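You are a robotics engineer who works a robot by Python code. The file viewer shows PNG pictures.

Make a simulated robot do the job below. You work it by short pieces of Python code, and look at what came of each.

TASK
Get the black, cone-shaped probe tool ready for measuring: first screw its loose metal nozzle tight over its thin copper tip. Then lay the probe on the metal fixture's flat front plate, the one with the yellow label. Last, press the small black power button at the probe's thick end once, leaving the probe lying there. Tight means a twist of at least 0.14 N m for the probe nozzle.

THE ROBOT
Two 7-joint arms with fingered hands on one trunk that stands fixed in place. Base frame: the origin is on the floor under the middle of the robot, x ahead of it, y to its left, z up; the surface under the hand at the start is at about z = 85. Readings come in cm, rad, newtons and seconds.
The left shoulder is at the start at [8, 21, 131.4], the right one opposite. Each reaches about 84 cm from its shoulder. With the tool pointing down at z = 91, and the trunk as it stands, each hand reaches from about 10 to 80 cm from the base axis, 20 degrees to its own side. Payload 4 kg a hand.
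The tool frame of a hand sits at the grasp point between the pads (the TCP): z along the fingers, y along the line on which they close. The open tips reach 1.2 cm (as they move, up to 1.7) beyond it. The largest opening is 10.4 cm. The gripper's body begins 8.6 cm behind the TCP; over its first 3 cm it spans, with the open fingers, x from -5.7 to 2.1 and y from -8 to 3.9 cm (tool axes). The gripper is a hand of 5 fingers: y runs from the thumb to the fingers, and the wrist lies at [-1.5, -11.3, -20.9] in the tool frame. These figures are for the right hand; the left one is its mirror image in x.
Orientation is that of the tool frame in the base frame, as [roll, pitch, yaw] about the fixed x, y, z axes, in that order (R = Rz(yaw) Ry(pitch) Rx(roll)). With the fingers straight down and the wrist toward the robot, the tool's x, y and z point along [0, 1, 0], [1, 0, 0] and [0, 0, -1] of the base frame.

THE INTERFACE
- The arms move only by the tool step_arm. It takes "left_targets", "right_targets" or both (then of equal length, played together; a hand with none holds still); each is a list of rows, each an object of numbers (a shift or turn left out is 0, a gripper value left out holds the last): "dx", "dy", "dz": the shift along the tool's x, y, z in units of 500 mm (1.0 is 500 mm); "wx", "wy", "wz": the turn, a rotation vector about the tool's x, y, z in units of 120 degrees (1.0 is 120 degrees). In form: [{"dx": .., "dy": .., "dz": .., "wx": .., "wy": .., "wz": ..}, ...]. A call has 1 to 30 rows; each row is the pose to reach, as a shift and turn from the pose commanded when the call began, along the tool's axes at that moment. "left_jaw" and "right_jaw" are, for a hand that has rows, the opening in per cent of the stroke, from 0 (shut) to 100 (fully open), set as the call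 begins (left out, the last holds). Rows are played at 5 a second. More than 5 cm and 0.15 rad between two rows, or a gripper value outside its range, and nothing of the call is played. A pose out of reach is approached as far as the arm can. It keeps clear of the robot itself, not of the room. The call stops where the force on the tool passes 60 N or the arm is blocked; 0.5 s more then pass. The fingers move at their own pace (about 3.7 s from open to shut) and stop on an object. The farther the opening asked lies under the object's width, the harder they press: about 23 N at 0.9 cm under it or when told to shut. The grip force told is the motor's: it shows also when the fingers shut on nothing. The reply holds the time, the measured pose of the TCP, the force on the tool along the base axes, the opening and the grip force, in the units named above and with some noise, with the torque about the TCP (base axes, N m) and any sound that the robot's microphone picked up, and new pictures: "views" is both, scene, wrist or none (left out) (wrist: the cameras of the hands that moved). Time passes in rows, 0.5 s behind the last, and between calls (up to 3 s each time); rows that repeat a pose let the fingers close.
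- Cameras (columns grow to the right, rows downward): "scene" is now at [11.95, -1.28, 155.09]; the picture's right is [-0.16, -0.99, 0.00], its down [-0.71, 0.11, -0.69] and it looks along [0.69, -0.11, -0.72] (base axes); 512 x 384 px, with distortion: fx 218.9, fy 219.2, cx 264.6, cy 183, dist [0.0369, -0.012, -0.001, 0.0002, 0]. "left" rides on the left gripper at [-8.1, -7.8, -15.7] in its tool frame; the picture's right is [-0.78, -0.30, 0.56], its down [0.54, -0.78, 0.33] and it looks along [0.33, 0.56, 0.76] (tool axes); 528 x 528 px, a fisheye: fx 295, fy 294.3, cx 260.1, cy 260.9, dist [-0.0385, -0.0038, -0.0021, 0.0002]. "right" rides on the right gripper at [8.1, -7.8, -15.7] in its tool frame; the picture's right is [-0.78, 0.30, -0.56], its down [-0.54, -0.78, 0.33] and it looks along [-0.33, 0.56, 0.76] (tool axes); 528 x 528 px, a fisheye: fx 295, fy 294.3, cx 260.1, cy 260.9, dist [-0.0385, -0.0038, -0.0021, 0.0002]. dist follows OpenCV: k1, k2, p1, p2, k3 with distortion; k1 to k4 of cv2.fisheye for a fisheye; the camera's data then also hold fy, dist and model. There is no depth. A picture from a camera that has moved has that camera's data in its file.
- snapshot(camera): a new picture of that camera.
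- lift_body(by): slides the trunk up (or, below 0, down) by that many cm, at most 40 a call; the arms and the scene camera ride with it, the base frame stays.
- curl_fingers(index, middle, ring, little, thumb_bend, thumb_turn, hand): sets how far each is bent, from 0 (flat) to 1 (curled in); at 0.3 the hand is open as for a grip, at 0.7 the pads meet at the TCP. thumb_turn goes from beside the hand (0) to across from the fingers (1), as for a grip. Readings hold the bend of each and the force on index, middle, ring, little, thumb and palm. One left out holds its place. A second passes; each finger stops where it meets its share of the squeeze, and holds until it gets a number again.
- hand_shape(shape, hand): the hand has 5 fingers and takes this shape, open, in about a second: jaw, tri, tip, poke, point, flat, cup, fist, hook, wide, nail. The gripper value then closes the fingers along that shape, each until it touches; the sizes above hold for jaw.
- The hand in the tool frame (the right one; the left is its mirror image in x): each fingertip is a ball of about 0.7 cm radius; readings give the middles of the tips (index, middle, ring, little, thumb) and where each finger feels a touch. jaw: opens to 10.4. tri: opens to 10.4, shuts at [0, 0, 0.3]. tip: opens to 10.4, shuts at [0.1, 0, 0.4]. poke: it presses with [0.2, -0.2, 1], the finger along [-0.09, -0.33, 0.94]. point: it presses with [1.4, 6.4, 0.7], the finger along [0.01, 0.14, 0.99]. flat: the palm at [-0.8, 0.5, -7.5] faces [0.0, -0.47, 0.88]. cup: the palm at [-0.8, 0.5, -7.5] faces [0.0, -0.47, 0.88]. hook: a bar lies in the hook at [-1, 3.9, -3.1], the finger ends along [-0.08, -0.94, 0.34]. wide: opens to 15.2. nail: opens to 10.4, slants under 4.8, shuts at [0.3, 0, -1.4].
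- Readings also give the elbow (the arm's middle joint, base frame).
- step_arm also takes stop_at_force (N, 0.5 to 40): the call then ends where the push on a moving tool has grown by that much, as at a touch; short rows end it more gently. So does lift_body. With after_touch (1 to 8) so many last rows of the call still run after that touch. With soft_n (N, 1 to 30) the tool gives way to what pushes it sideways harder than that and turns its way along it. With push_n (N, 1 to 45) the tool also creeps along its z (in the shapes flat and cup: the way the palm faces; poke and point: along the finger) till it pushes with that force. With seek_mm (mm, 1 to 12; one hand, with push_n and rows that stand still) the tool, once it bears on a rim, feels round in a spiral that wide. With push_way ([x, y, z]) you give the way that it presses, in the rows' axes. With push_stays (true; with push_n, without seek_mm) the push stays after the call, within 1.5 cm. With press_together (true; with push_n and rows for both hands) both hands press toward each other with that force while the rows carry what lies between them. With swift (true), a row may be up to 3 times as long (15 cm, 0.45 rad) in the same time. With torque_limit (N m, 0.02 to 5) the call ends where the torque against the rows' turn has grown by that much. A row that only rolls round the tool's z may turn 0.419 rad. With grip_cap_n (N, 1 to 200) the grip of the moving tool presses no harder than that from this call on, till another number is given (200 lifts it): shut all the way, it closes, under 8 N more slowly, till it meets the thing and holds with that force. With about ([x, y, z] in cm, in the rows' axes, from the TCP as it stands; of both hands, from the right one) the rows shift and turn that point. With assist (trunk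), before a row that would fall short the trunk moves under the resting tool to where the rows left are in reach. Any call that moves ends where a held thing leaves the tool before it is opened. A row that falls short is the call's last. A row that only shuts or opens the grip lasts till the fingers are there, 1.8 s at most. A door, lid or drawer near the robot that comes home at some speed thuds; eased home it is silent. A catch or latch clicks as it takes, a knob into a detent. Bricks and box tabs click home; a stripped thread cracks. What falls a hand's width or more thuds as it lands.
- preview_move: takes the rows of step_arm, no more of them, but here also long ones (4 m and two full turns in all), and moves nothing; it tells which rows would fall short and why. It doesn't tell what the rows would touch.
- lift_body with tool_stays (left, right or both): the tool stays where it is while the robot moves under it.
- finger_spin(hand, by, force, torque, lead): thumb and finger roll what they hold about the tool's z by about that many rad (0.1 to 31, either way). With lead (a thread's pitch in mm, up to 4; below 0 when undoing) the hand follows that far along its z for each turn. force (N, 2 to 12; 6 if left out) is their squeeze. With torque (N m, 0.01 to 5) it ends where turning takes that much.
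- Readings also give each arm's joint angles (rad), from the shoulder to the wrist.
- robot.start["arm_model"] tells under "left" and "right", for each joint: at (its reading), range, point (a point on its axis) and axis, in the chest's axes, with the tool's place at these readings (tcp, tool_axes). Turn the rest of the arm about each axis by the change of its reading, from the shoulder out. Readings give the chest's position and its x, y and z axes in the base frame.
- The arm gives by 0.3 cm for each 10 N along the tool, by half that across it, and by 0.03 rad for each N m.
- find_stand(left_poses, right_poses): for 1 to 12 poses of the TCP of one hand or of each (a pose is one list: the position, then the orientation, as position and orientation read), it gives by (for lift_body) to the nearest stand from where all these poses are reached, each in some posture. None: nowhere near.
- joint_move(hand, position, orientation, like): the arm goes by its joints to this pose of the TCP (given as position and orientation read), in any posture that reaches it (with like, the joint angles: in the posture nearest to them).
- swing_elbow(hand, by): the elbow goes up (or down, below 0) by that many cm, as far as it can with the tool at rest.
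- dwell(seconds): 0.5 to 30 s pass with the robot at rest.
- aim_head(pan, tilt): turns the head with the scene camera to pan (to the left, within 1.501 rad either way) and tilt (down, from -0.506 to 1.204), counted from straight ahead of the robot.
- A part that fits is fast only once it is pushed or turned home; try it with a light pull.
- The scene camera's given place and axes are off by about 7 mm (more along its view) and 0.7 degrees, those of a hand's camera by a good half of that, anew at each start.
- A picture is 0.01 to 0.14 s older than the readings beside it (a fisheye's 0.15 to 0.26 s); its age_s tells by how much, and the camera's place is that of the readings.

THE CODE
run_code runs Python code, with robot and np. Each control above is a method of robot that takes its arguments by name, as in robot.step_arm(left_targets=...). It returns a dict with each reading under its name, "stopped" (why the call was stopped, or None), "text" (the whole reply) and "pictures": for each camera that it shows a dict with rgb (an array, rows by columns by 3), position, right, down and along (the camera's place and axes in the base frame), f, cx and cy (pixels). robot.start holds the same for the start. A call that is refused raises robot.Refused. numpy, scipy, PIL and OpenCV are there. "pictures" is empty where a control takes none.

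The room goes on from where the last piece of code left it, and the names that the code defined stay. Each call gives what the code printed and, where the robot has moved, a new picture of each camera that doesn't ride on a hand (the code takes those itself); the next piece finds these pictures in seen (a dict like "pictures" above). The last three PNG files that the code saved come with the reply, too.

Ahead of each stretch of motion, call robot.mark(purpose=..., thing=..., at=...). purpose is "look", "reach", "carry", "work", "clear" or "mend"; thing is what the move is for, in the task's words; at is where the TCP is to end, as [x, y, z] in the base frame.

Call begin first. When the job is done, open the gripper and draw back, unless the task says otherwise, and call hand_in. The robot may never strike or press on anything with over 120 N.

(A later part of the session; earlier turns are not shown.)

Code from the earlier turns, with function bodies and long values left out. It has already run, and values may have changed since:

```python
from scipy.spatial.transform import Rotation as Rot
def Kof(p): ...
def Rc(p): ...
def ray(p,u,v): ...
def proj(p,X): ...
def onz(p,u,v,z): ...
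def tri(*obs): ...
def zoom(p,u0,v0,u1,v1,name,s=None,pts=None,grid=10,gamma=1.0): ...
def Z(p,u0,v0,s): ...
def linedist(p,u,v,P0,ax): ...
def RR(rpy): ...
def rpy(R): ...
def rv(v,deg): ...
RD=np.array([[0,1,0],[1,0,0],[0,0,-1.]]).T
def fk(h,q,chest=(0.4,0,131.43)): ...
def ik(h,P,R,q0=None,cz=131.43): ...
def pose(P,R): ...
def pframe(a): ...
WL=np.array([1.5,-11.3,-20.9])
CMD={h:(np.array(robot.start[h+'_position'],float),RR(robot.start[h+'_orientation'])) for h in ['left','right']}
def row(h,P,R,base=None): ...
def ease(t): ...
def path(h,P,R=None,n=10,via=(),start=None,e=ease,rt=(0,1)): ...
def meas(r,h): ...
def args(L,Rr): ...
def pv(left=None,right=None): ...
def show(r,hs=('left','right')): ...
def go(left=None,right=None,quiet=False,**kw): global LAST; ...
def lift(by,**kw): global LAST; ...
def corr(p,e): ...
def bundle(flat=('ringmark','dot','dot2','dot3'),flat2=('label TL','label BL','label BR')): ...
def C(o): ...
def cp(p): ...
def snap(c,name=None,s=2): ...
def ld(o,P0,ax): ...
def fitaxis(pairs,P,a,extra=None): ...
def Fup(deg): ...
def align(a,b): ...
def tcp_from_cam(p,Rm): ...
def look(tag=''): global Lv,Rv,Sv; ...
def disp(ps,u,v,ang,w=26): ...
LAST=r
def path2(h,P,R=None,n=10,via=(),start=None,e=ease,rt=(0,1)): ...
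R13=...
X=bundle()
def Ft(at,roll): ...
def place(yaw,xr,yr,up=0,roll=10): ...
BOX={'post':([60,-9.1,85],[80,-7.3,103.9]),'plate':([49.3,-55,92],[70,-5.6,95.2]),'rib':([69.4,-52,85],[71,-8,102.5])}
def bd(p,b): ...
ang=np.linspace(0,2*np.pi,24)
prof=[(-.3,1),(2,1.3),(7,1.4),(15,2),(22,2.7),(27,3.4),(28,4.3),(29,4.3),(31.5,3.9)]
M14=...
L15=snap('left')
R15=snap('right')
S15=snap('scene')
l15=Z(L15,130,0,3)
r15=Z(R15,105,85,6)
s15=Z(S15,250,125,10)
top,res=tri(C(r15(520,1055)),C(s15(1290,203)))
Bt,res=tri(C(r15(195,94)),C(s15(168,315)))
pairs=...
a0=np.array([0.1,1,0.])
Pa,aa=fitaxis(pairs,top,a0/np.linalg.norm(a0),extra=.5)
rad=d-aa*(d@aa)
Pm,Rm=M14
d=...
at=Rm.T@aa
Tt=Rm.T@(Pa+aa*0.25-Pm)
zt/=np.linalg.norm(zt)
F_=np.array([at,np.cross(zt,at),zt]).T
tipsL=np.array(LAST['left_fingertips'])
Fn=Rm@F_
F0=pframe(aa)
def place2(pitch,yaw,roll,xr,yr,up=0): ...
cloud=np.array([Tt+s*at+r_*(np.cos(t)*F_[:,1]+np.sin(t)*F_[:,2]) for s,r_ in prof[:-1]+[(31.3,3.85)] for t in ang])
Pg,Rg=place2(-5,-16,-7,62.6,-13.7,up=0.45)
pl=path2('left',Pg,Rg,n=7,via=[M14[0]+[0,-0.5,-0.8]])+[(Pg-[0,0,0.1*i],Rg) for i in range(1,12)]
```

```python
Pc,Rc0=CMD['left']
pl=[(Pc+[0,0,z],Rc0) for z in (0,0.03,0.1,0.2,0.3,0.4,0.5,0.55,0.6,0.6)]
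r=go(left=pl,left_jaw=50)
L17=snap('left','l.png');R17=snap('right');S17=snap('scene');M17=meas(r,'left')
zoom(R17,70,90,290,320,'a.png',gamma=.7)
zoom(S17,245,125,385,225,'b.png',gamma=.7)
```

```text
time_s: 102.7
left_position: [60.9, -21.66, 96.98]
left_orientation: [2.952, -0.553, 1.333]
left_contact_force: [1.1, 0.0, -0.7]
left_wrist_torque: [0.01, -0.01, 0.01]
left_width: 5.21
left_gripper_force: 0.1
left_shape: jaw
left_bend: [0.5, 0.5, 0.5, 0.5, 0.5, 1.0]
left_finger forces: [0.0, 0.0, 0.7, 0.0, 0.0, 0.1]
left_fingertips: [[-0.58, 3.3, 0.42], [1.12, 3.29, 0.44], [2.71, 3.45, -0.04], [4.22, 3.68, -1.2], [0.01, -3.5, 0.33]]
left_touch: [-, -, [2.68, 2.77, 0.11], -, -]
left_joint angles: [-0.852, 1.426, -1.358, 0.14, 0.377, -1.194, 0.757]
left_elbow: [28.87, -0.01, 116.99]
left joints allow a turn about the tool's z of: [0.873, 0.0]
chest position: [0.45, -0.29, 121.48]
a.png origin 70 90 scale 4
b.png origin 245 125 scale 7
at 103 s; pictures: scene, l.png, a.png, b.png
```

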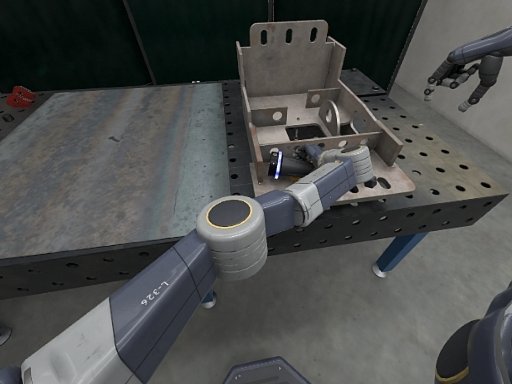

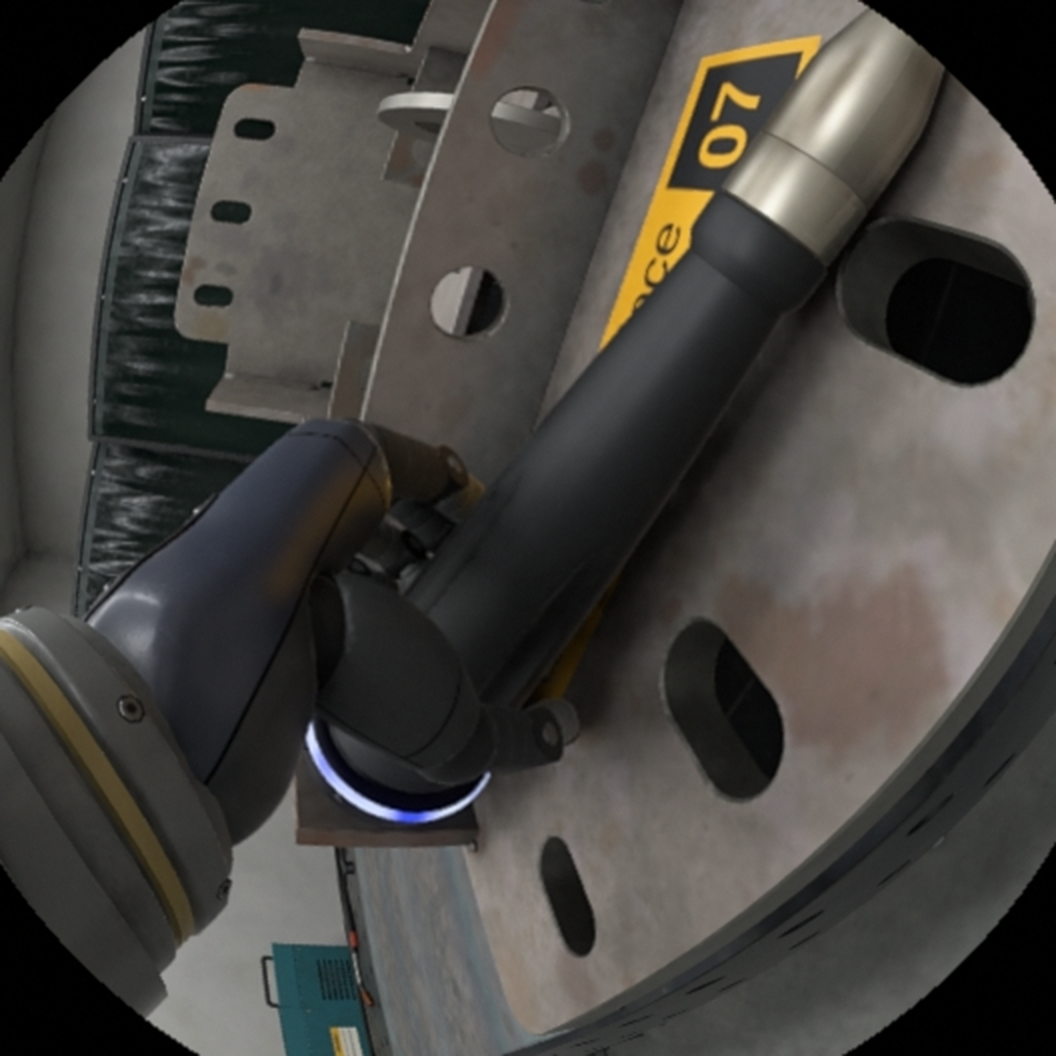

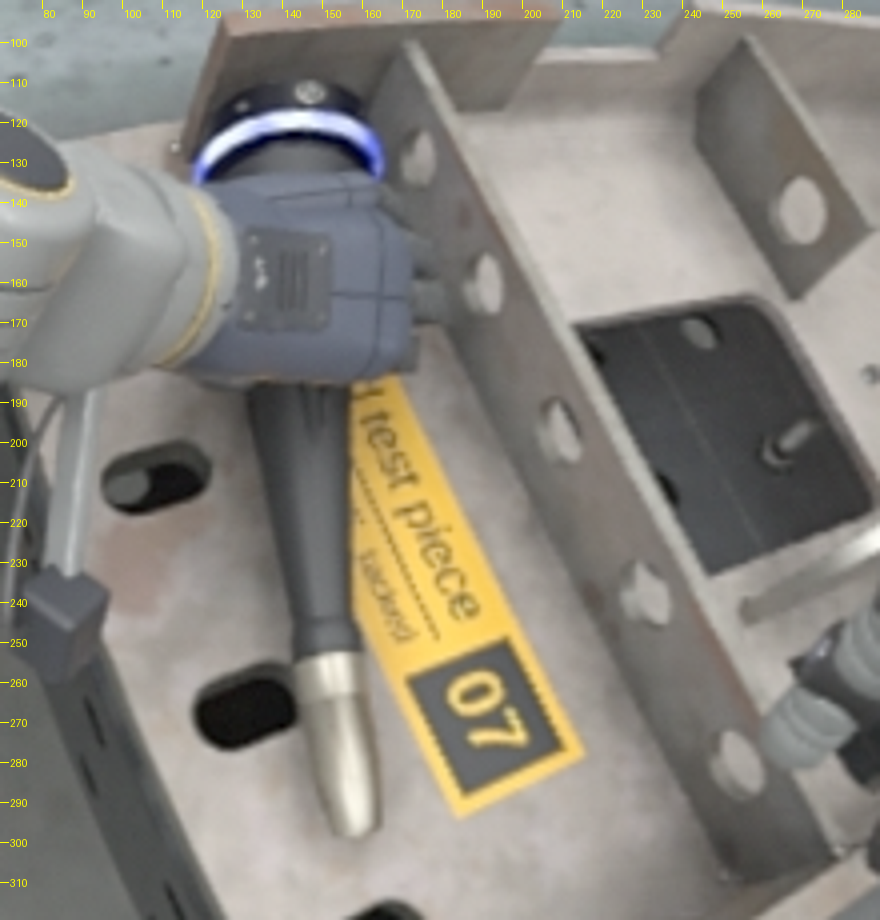

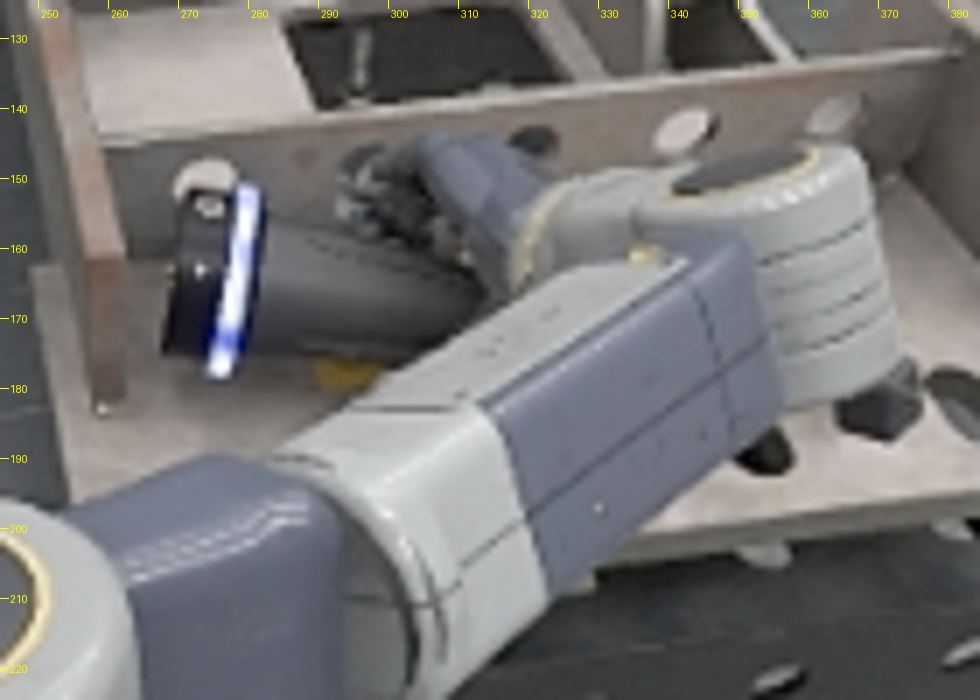

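```python
Pc,Rc0=CMD['left']
r=go(left=path('left',Pc+[0,0.15,1.2],Rc0,n=6),left_jaw=75)
L18=snap('left','l.png');R18=snap('right');S18=snap('scene');M18=meas(r,'left')
zoom(R18,70,90,290,320,'a.png',gamma=.7)
zoom(S18,245,125,385,225,'b.png',gamma=.7)
```

```text
time_s: 104.8
left_position: [60.78, -21.62, 98.03]
left_orientation: [2.952, -0.553, 1.333]
left_contact_force: [-0.2, -0.8, -0.2]
left_wrist_torque: [-0.01, 0.0, 0.05]
left_width: 7.6
left_gripper_force: 0.0
left_shape: jaw
left_bend: [0.4, 0.4, 0.4, 0.4, 0.42, 0.99]
left_finger forces: [0.0, 0.1, 0.1, 0.0, 0.0, 0.0]
left_fingertips: [[-0.68, 4.62, 0.34], [1.08, 4.59, 0.44], [2.79, 4.63, 0.03], [4.23, 4.7, -1.38], [-0.04, -4.77, 0.24]]
left_joint angles: [-0.819, 1.435, -1.356, 0.202, 0.374, -1.232, 0.754]
left_elbow: [29.5, 0.85, 117.16]
left joints allow a turn about the tool's z of: [0.873, 0.0]
chest position: [0.42, -0.3, 121.48]
a.png origin 70 90 scale 4
b.png origin 245 125 scale 7
at 105 s; pictures: scene, l.png, a.png, b.png
```

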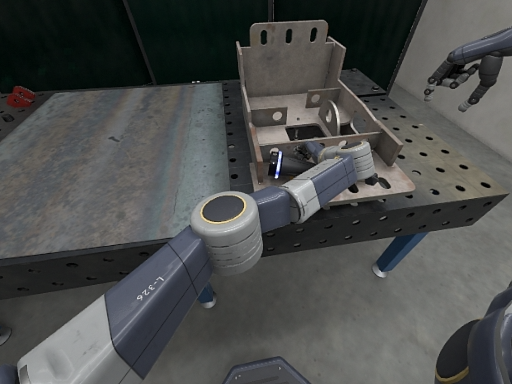

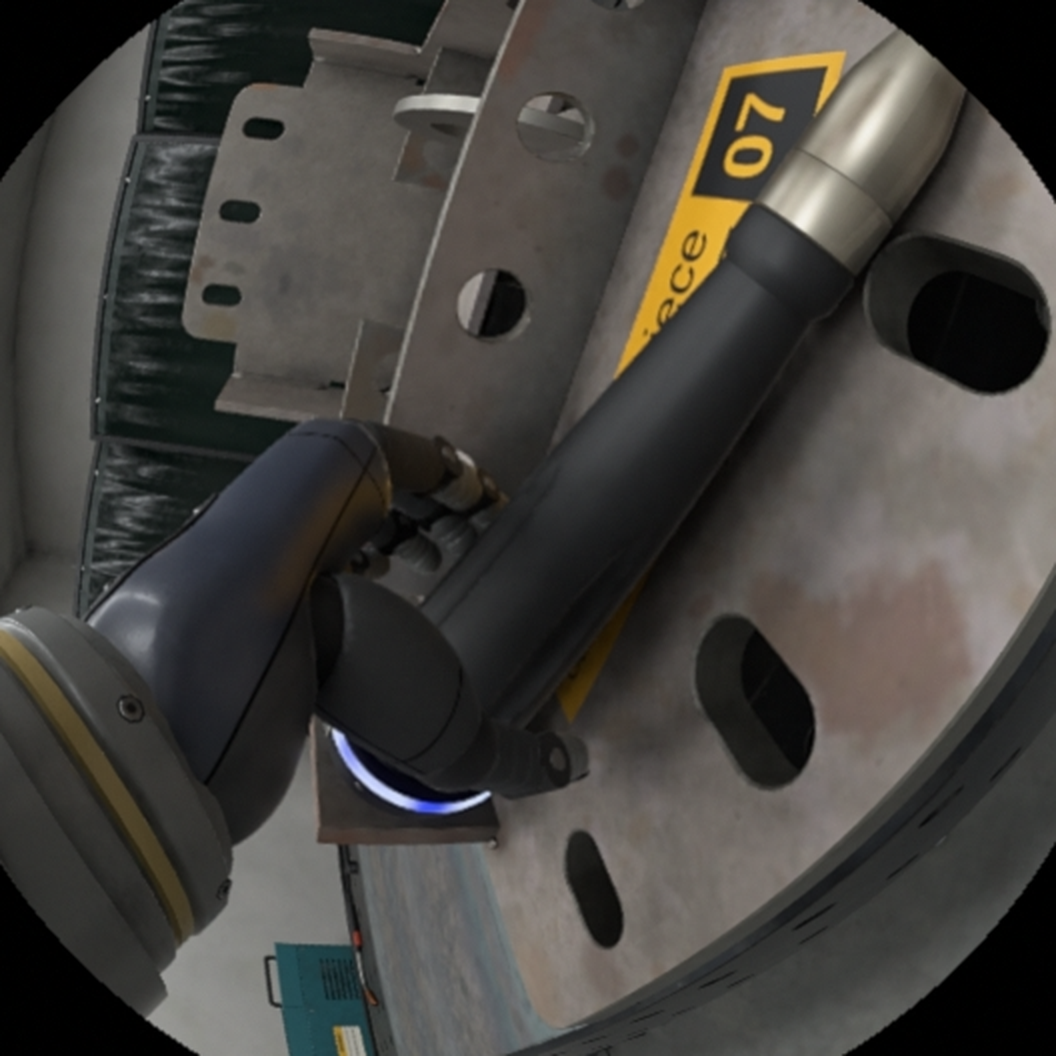

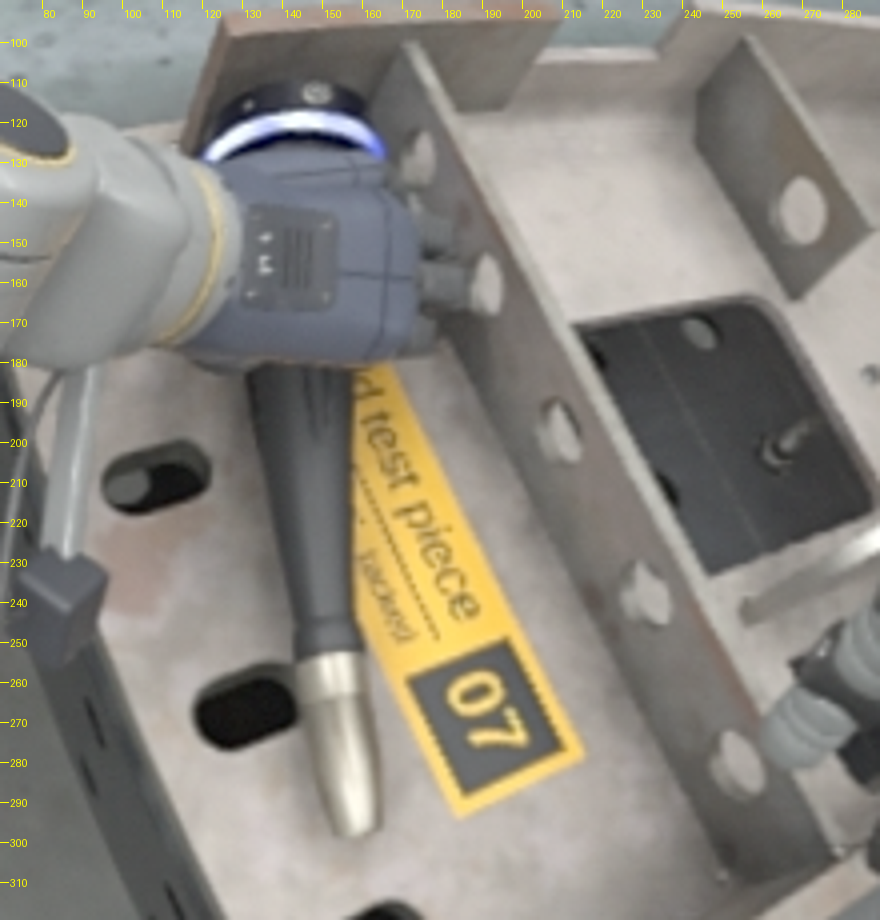

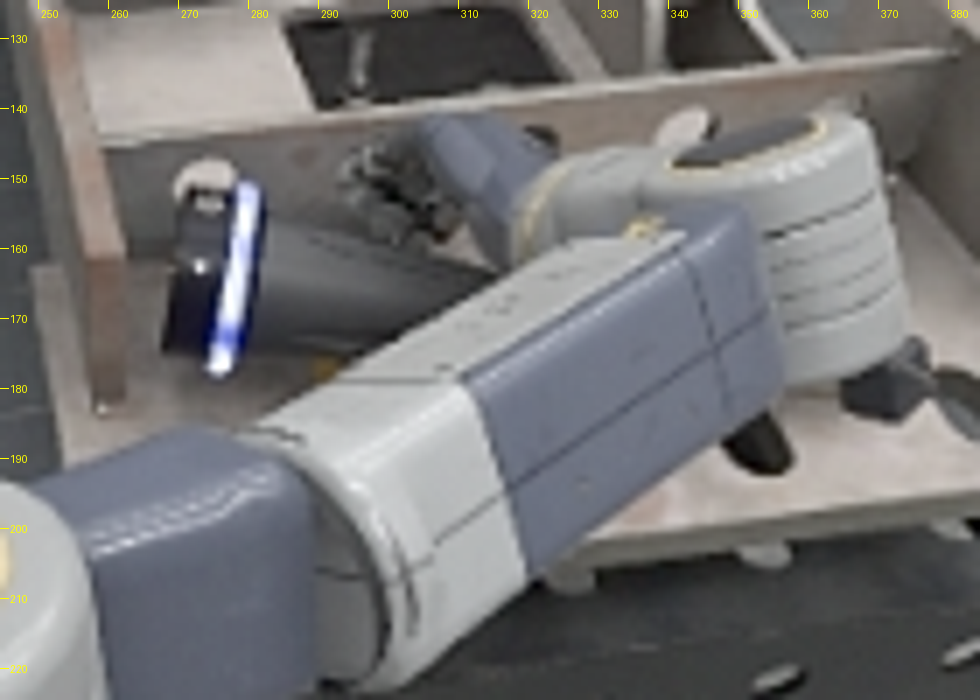

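```python
r18=Z(R18,70,90,4);s18=Z(S18,245,125,7)
Bt,res=tri(C(r18(317,93)),C(s18(210,203)));print('button',Bt,res)
top=onz(*C(r18(357,828)),96.1);print('top',top)
hd=(Bt-top)*[1,1,0];hd/=np.linalg.norm(hd);nb=np.array([0,0,1.])-0.114*hd;nb/=np.linalg.norm(nb)
fd=np.array([0.09,-0.33,0.94]);fd/=np.linalg.norm(fd);pp=np.array([-0.2,-0.2,1.0])
pdir=-(nb+np.array([0,0,1.]));pdir/=np.linalg.norm(pdir)
R0=rv([0,0,1],-55)@RD;Rp=align(R0@fd,pdir)@R0
Phov=Bt-pdir*4-Rp@pp
Pc,Rc0=CMD['left']
pl=path2('left',Phov,Rp,n=14,via=[Pc+[-0.3,-0.3,11],Pc+[0.5,2,13]],rt=(0.3,1))
tipsL=np.array(LAST['left_fingertips'])
aa=hd+[0,0,.114];aa/=np.linalg.norm(aa)
for P_,R_ in pl:
    W=P_+tipsL@R_.T;d=W-top;s=d@aa;rr=np.linalg.norm(d-np.outer(s,aa),axis=1)
    print(P_,(rr-0.7-np.interp(s,[p[0] for p in prof],[p[1] for p in prof])).round(1),{k:float((bd(W,b_).min()-.7).round(1)) for k,b_ in BOX.items()})
if pv(pl):
    robot.mark(purpose='reach',thing='small black power button',at=[float(x) for x in Bt-Rp@pp])
    r=go(left=pl,quiet=True);print(r['stopped'])
    r=robot.hand_shape(shape='poke',hand='left');LAST=r;show(r,['left'])
    L19=snap('left','l.png');R19=snap('right');S19=snap('scene');M19=meas(r,'left')
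    zoom(R19,70,40,290,320,'a.png',gamma=.7,s=4)
    zoom(S19,235,105,395,225,'b.png',gamma=.7)
```

```text
button [ 63.19 -13.05 103.46] [0.02 0.02]
top [ 55.068 -41.557  96.1  ]
[ 60.713 -21.687  98.387] [1.4 1.2 1.3 2.  1.5] {'post': 10.6, 'plate': 1.5, 'rib': 3.1}
[ 60.695 -21.701  99.136] [1.5 1.4 1.6 2.5 1.4] {'post': 10.6, 'plate': 2.2, 'rib': 3.1}
[ 60.673 -21.704 100.286] [1.8 1.8 2.2 3.4 1.4] {'post': 10.6, 'plate': 3.4, 'rib': 3.2}
[ 60.66  -21.67  101.757] [2.5 2.7 3.2 4.5 1.9] {'post': 10.7, 'plate': 4.9, 'rib': 3.4}
[ 60.67  -21.556 103.465] [3.6 3.9 4.5 6.  2.8] {'post': 10.7, 'plate': 6.6, 'rib': 3.8}
[ 60.729 -21.287 105.316] [5.  5.3 6.  7.5 4. ] {'post': 10.2, 'plate': 8.4, 'rib': 4.7}
[ 60.885 -20.726 107.176] [6.5 6.8 7.5 9.  5.2] {'post': 9.6, 'plate': 10.3, 'rib': 5.9}
[ 61.216 -19.632 108.738] [ 7.8  8.   8.6 10.   6.1] {'post': 8.6, 'plate': 11.8, 'rib': 7.2}
[ 61.724 -18.007 109.462] [8.2 8.3 8.8 9.5 5.7] {'post': 7.1, 'plate': 12.5, 'rib': 7.7}
[ 62.235 -16.379 109.442] [7.9 8.  7.7 9.3 4.8] {'post': 5.4, 'plate': 12.3, 'rib': 7.5}
[ 62.664 -15.006 109.141] [7.5 7.  7.3 8.9 4.4] {'post': 4.0, 'plate': 11.9, 'rib': 7.2}
[ 62.991 -13.956 108.804] [7.  6.3 7.  8.6 3.8] {'post': 3.0, 'plate': 11.4, 'rib': 6.9}
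[ 63.2   -13.282 108.552] [6.4 6.  6.8 8.3 3.3] {'post': 2.4, 'plate': 11.1, 'rib': 6.7}
[ 63.274 -13.043 108.457] [6.2 5.9 6.7 8.2 3.2] {'post': 2.2, 'plate': 10.9, 'rib': 6.6}
every row is in reach
left fingertips at the last pose, as now bent (base frame): [[65.3, -16.9, 109.4], [66.7, -16.0, 109.3], [68.2, -15.0, 109.7], [69.1, -13.8, 110.9], [60.7, -9.3, 106.7]]
None
time_s: 110.3
left_position: [63.19, -12.88, 108.37]
left_orientation: [2.84, 0.045, 0.599]
left_contact_force: [0.8, 1.1, 0.3]
left_wrist_torque: [0.02, 0.01, 0.04]
left_width: 0.01
left_gripper_force: 0.1
left_shape: poke
left_bend: [0.7, 0.9, 0.92, 0.92, 1.0, 0.93]
left_finger forces: [0.0, 0.0, 0.0, 0.0, 0.1, 0.1]
left_fingertips: [[-0.22, 0.25, 0.36], [0.88, -0.38, -4.25], [2.54, -0.7, -4.95], [3.77, -0.8, -5.5], [-1.16, 0.19, -3.65]]
left_joint angles: [0.007, 1.304, -0.866, 1.007, 1.148, -1.04, -0.202]
left_elbow: [36.71, 22.73, 112.43]
chest position: [0.32, -0.12, 121.52]
a.png origin 70 40 scale 4
b.png origin 235 105 scale 6
at 110 s; pictures: scene, l.png, a.png, b.png
```

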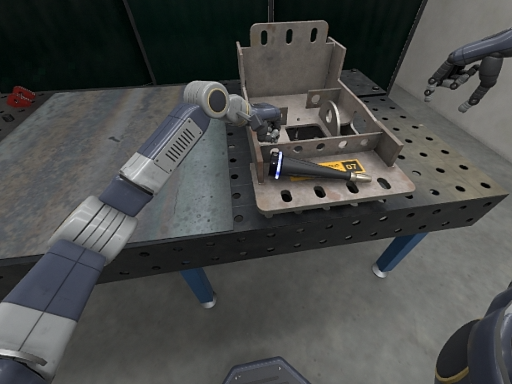

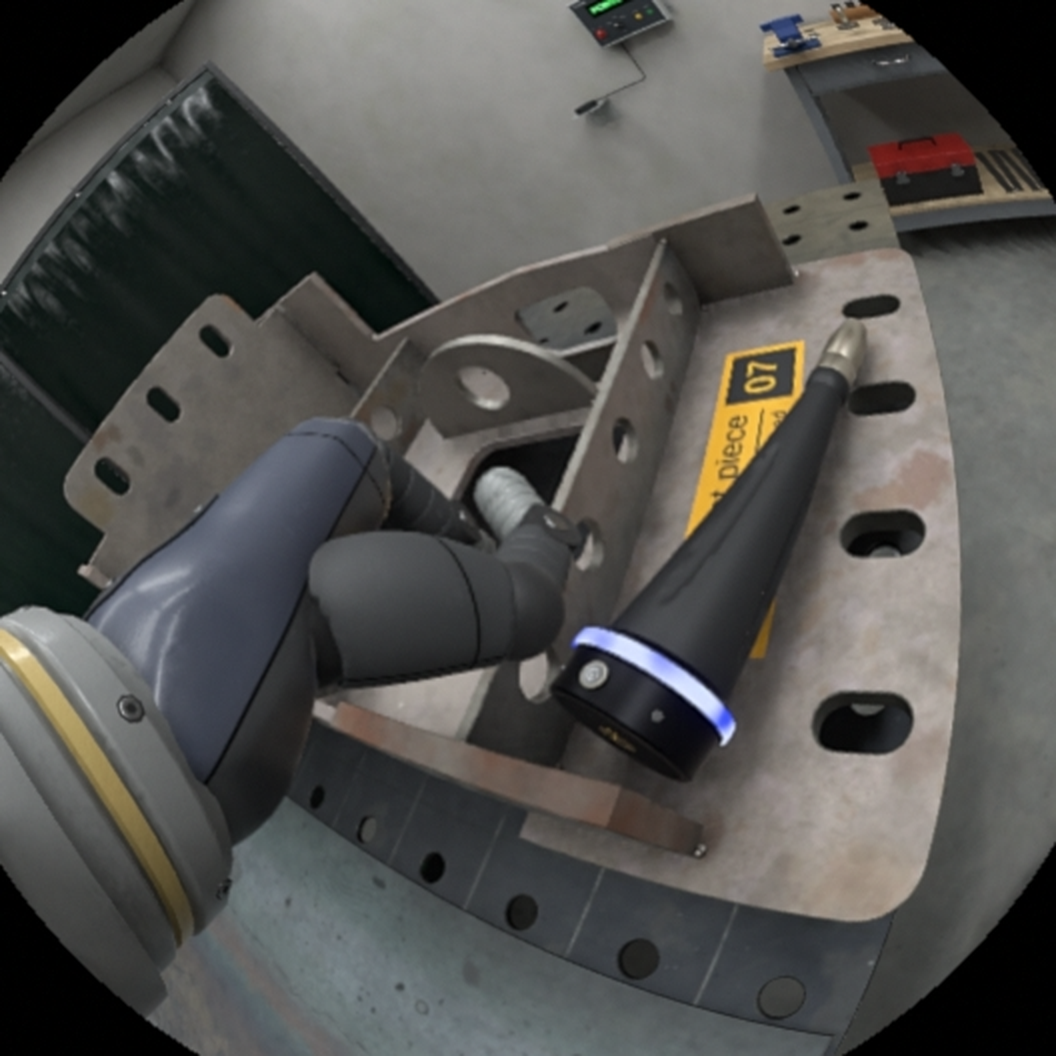

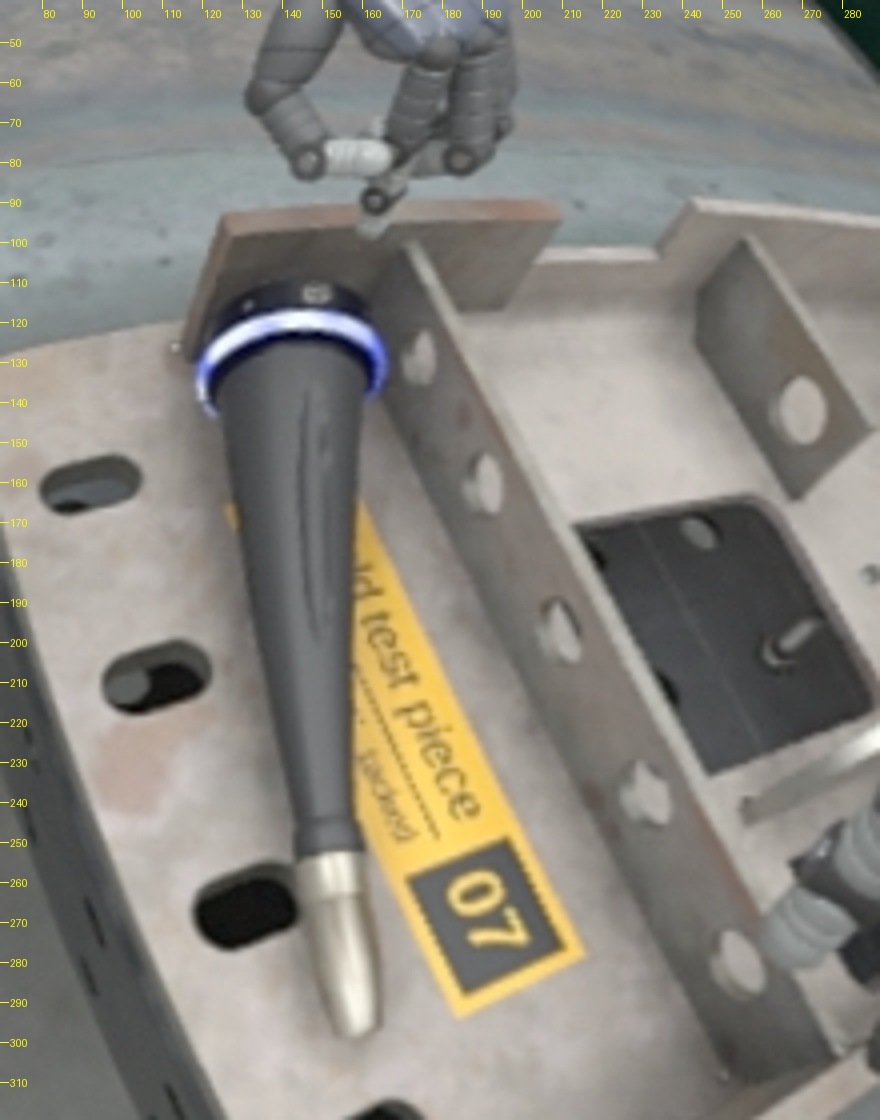

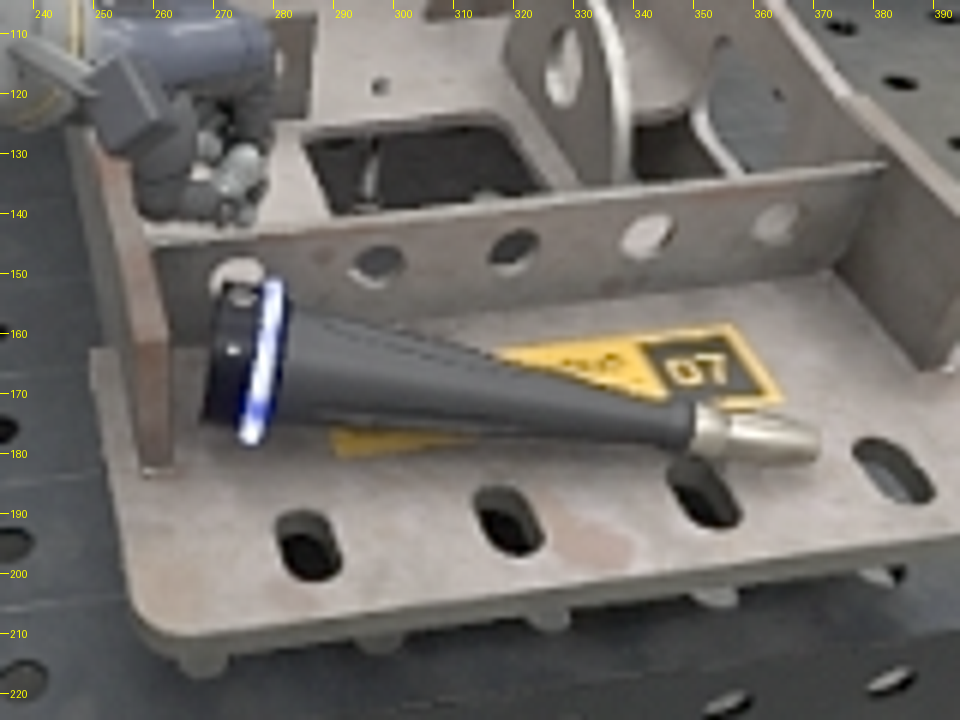

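```python
def avg(c,n=4):
    ps=[snap(c) for i in range(n)];p=dict(ps[-1]);p['rgb']=np.mean([q['rgb'].astype(float) for q in ps],0).astype(np.uint8);return p
L20=avg('left');R20=avg('right');S20=avg('scene')
Pm,Rm=M19;ft=Pm+Rm@np.array([-0.22,0.25,0.36])
pts=[Bt,ft,Pm+Rm@pp]
print(pts)
zoom(L20,265,300,375,400,'a.png',gamma=.6,pts=proj(cp(L20),pts))
zoom(R20,130,75,180,125,'b.png',gamma=.7,s=18,pts=proj(cp(R20),pts))
zoom(S20,252,125,292,165,'c.png',gamma=.7,s=20,pts=proj(cp(S20),pts))
```

```text
[array([ 63.19, -13.05, 103.46]), array([ 63.193, -13.296, 108.111]), array([ 63.047, -13.106, 107.366])]
a.png origin 265 300 scale 10
b.png origin 130 75 scale 18
c.png origin 252 125 scale 20
at 110 s; pictures: a.png, b.png, c.png
```

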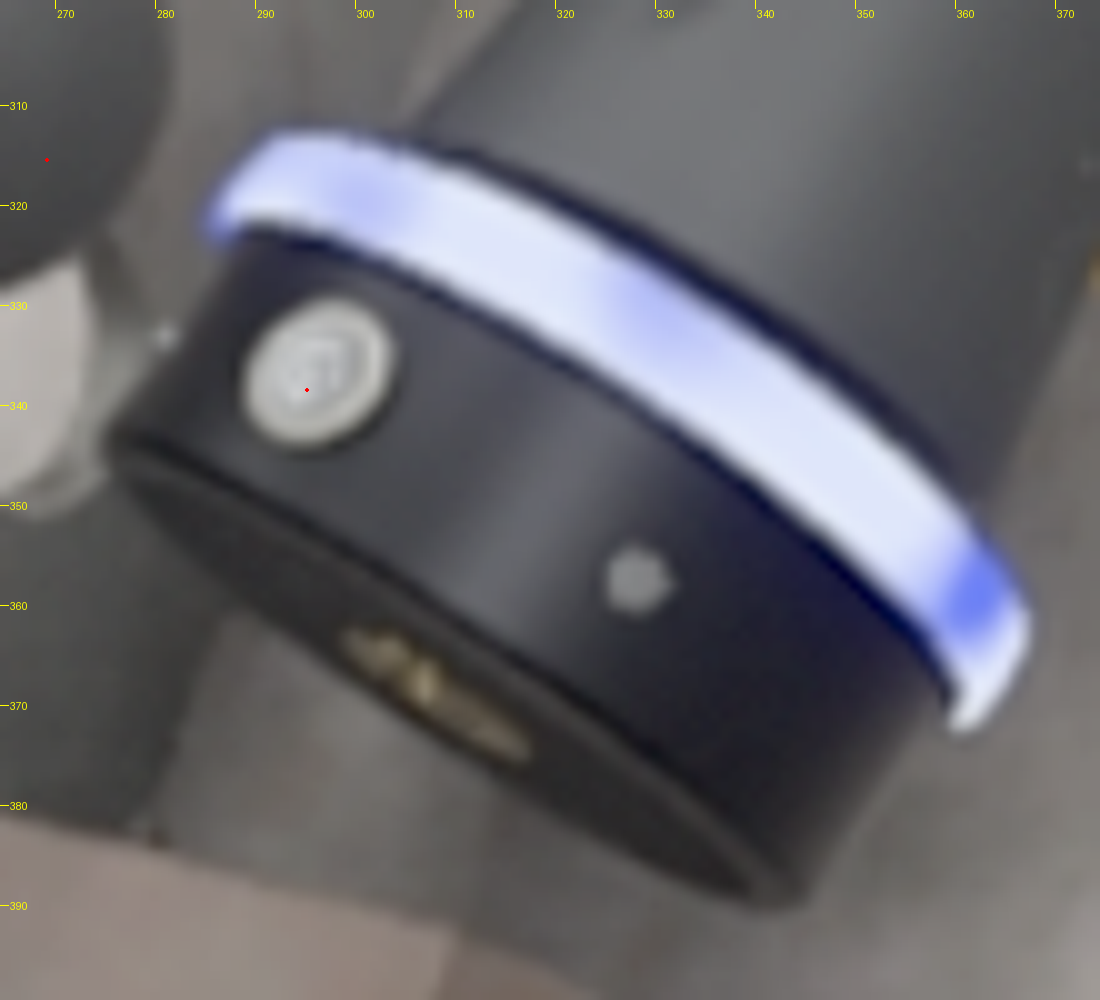

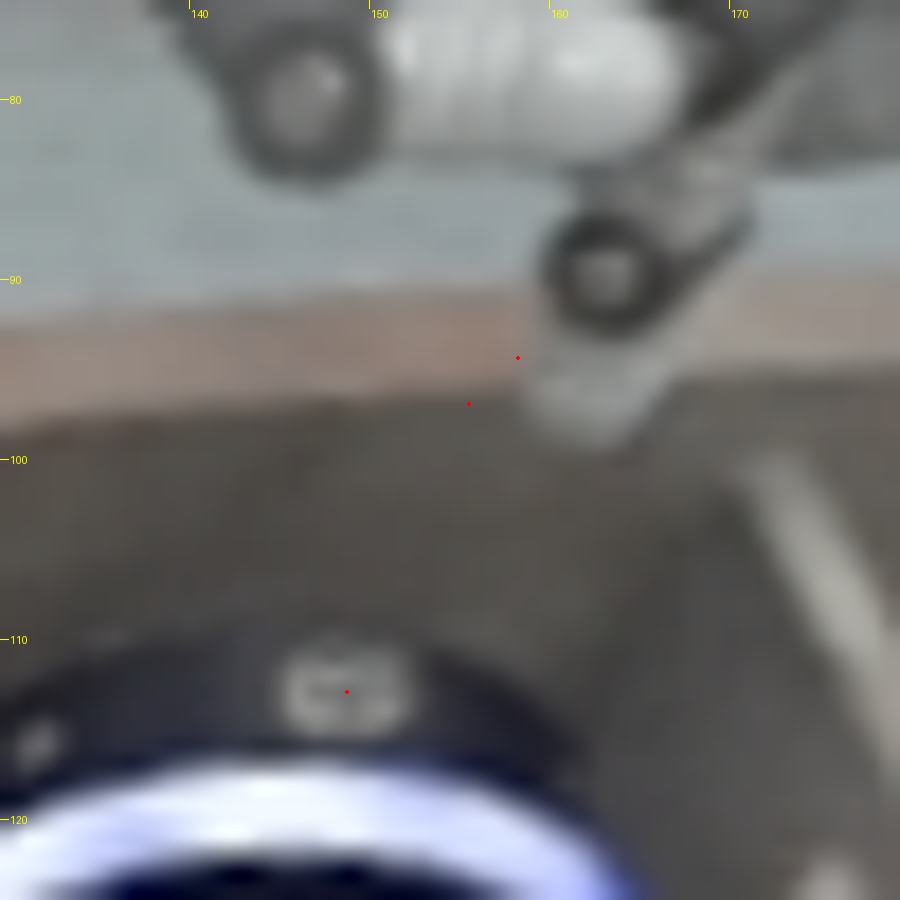

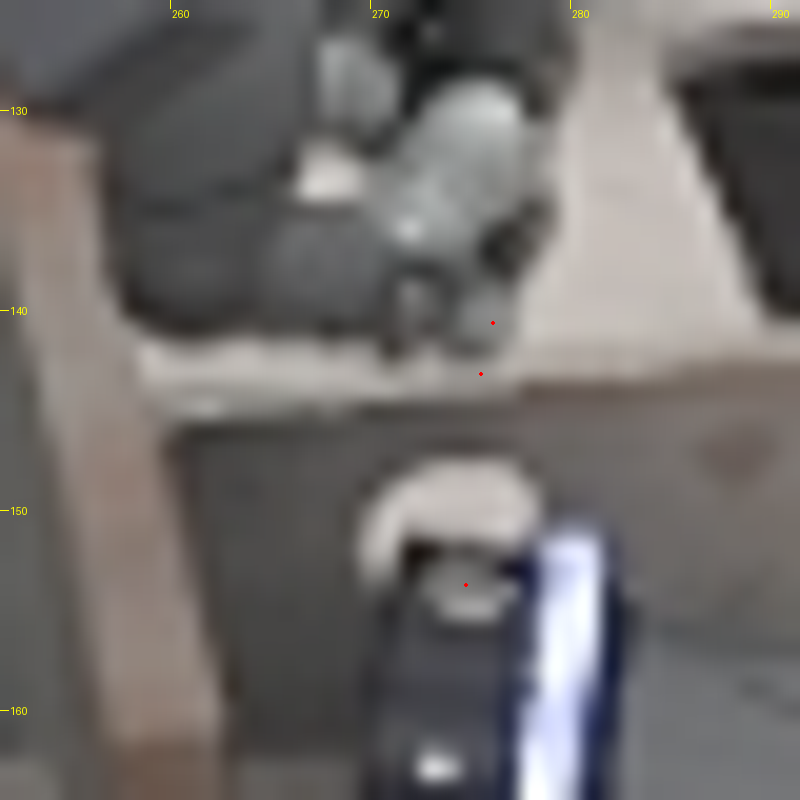

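```python
l20=Z(L20,265,300,10);r20=Z(R20,130,75,18);s20=Z(S20,252,125,20);l20f=Z(L20,0,0,2)
B3,res=tri(C(l20(316,370)),C(r20(346,692)),C(s20(467,588)));print('button',B3,res,tri(C(l20(316,370)),C(r20(346,692))),tri(C(l20(316,370)),C(s20(467,588))))
Fi,res=tri(C(r20(595,385)),C(s20(485,318)));print('index',Fi,res,'tool',Rm.T@(Fi-Pm))
th=Pm+Rm@np.array([-1.16,0.19,-3.65])
Th,res=tri(C(l20f(497,492)),C(r20(615,85)),C(s20(478,130)));print('thumb',Th,res,'pred',th,'tool',Rm.T@(Th-Pm))
print('tcp by cam',tcp_from_cam(L20,Rm),tcp_from_cam(L19,Rm),Pm,CMD['left'][0],fk('left',LAST['left_joint angles'],np.array(LAST['chest position']))[0])
print(R13['position'],R18['position'],R20['position'],R13['along'],R20['along'])
pts=[Pm+Rm@np.array(t) for t in LAST['left_fingertips']]+[B3,X['post top'],X['rib top']]
zoom(R20,110,30,220,130,'b.png',gamma=.7,pts=proj(cp(R20),pts))
zoom(L20,170,200,330,360,'a.png',gamma=.6,pts=proj(cp(L20),pts))
zoom(S20,245,110,300,165,'c.png',gamma=.7,s=18,pts=proj(cp(S20),pts))
```

```text
button [ 63.12 -13.12 103.52] [0.08 0.02 0.09] (array([ 63.09, -13.18, 103.59]), array([0.01, 0.01])) (array([ 63.06, -13.1 , 103.57]), array([0.08, 0.08]))
index [ 64.1  -13.34 107.66] [0.08 0.08] tool [0.524 0.649 0.921]
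thumb [ 61.9  -13.94 112.34] [1.1  0.41 1.27] pred [ 61.856 -12.698 111.96 ] tool [-1.84   1.297 -3.672]
tcp by cam [ 63.261 -12.722 108.324] [ 63.261 -12.722 108.324] [ 63.19 -12.88 108.37] [ 63.274 -13.043 108.457] [ 62.859 -12.89  108.837]
[ 40.54 -45.62 137.62] [ 40.52 -45.65 137.64] [ 40.51 -45.63 137.64] [ 0.648  0.044 -0.76 ] [ 0.648  0.044 -0.76 ]
b.png origin 110 30 scale 10
a.png origin 170 200 scale 6
c.png origin 245 110 scale 18
at 110 s; pictures: b.png, a.png, c.png
```

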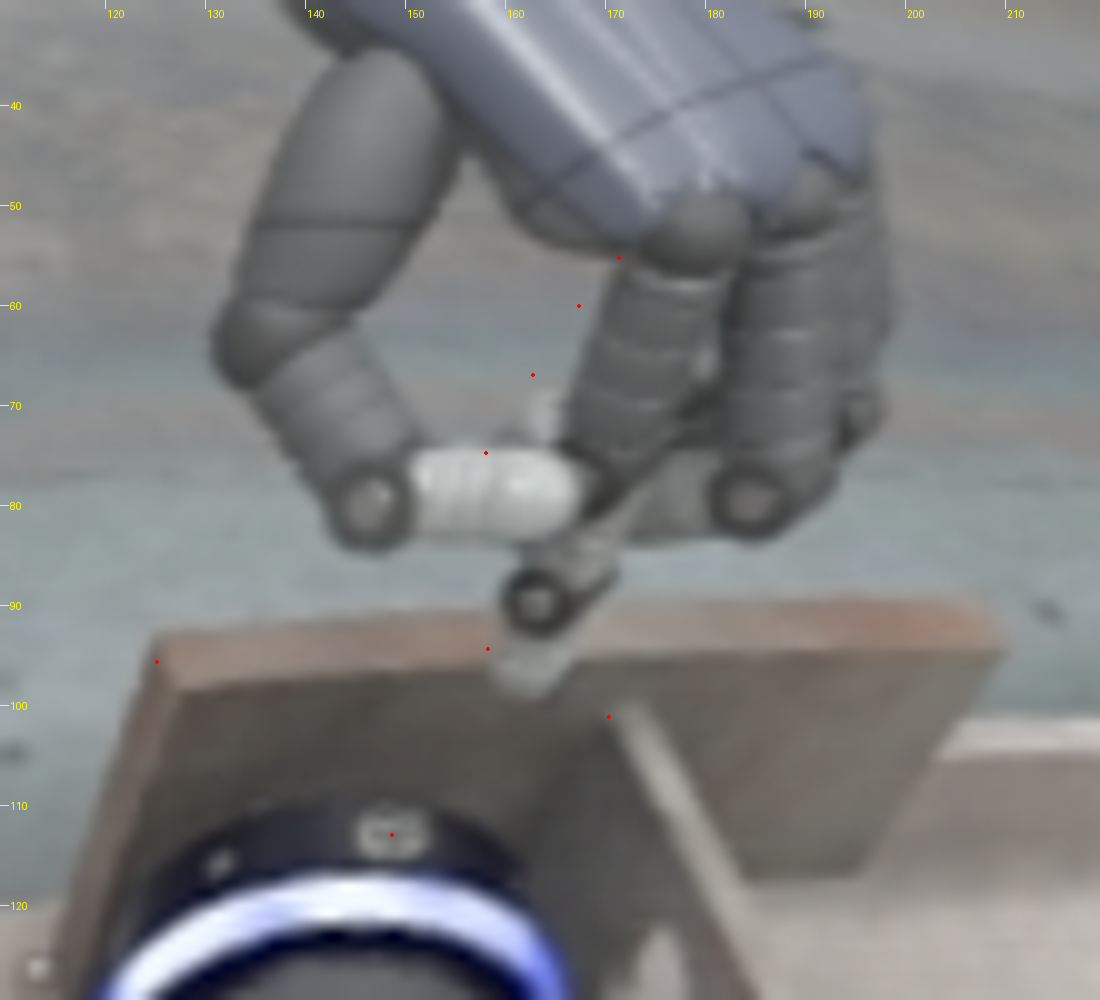

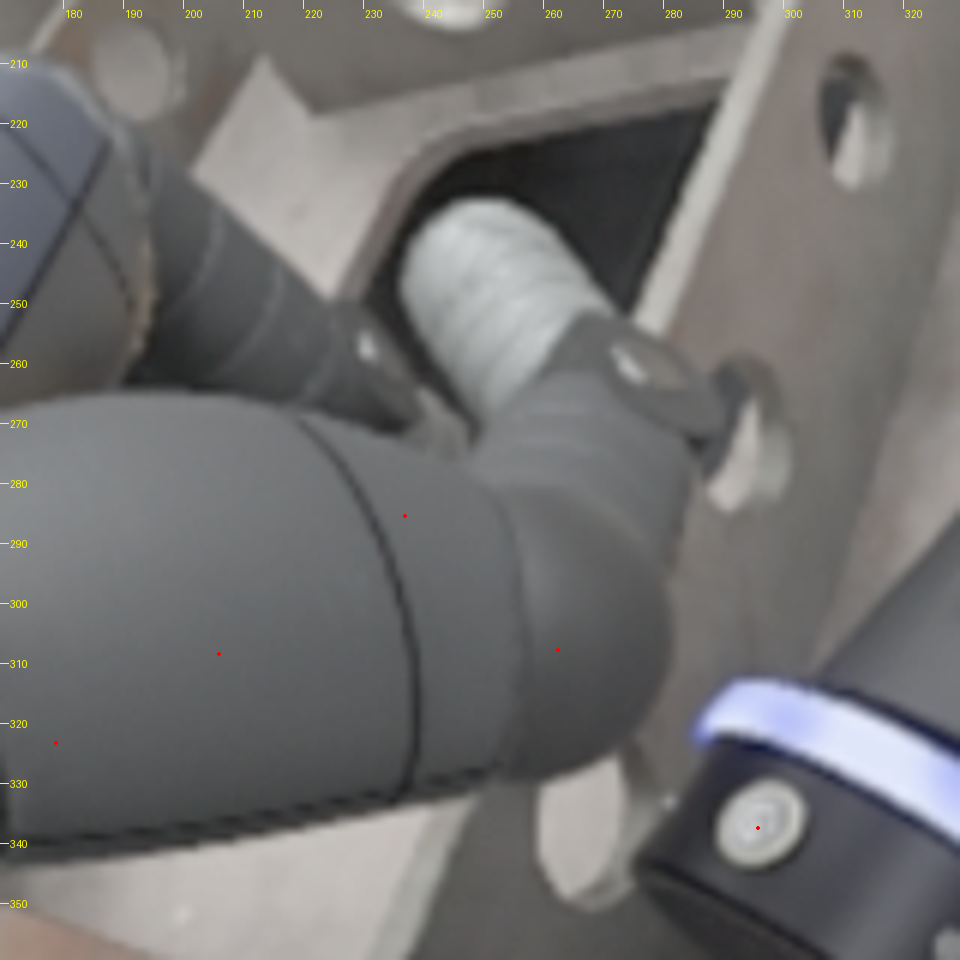

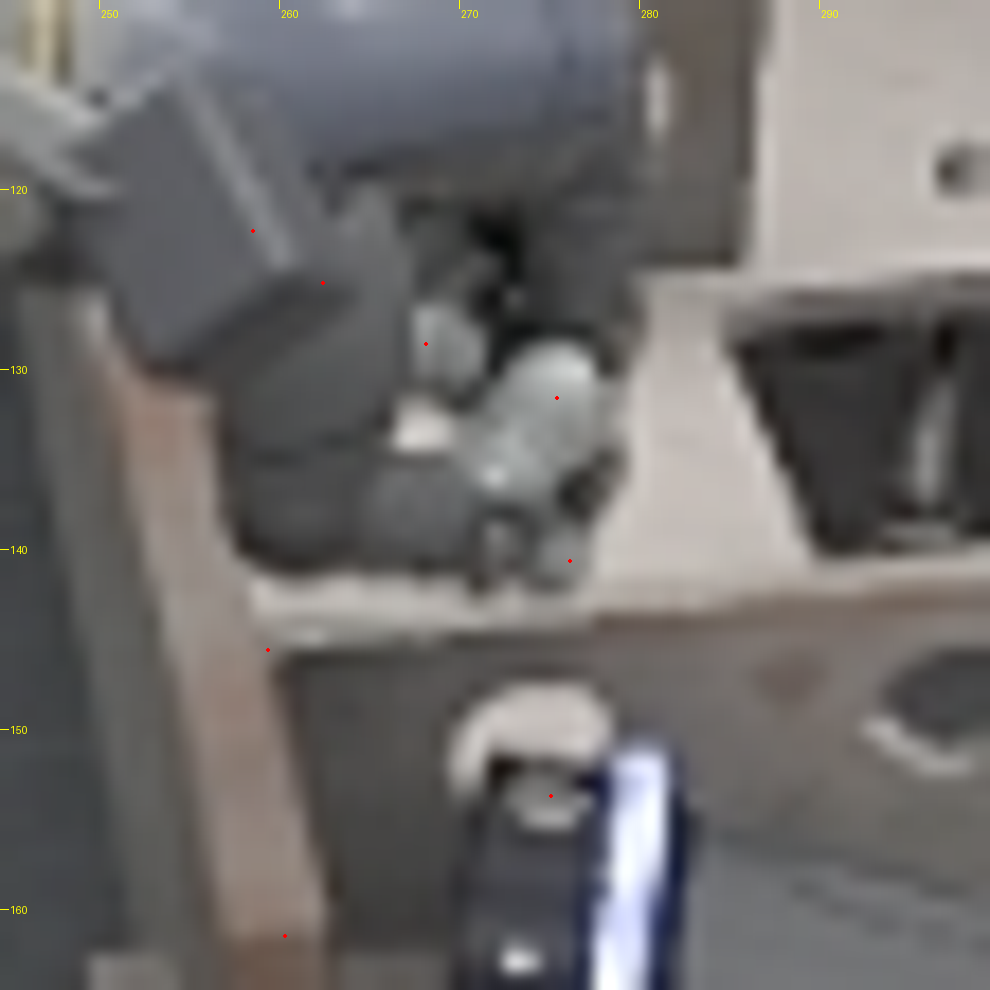

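```python
Pc,Rc0=CMD['left']
r=go(left=path('left',Pc+pdir*2.4+[-0.2,-0.1,0],Rc0,n=5))
L21=avg('left');R21=avg('right');S21=avg('scene');M21=meas(r,'left');Pm,Rm=M21
pts=[Pm+Rm@np.array(t) for t in LAST['left_fingertips']]+[B3]
print(pts[0],tcp_from_cam(L21,Rm))
zoom(R21,125,70,185,130,'b.png',gamma=.7,s=16,pts=proj(cp(R21),pts))
zoom(L21,190,220,350,380,'a.png',gamma=.6,pts=proj(cp(L21),pts))
zoom(S21,252,125,292,165,'c.png',gamma=.7,s=20,pts=proj(cp(S21),pts))
```

```text
time_s: 111.7
left_position: [62.99, -12.82, 106.03]
left_orientation: [2.84, 0.045, 0.599]
left_contact_force: [-0.5, 0.0, -0.2]
left_wrist_torque: [0.02, -0.03, -0.02]
left_width: 0.01
left_gripper_force: 0.0
left_shape: poke
left_bend: [0.71, 0.93, 0.95, 0.96, 1.0, 1.0]
left_finger forces: [0.1, 0.0, 0.0, 0.0, 0.1, 0.0]
left_fingertips: [[-0.22, 0.0, 0.34], [0.86, -0.47, -4.72], [2.47, -0.67, -5.46], [3.83, -0.93, -6.09], [-0.61, -0.26, -4.06]]
left_joint angles: [0.019, 1.265, -0.899, 1.016, 1.15, -0.997, -0.209]
left_elbow: [36.34, 23.22, 111.42]
left joints allow a turn about the tool's z of: [0.873, -2.094]
chest position: [0.32, -0.12, 121.47]
[ 62.853 -13.036 105.716] [ 63.321 -12.702 106.084]
b.png origin 125 70 scale 16
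a.png origin 190 220 scale 6
c.png origin 252 125 scale 20
at 112 s; pictures: scene, b.png, a.png, c.png
```

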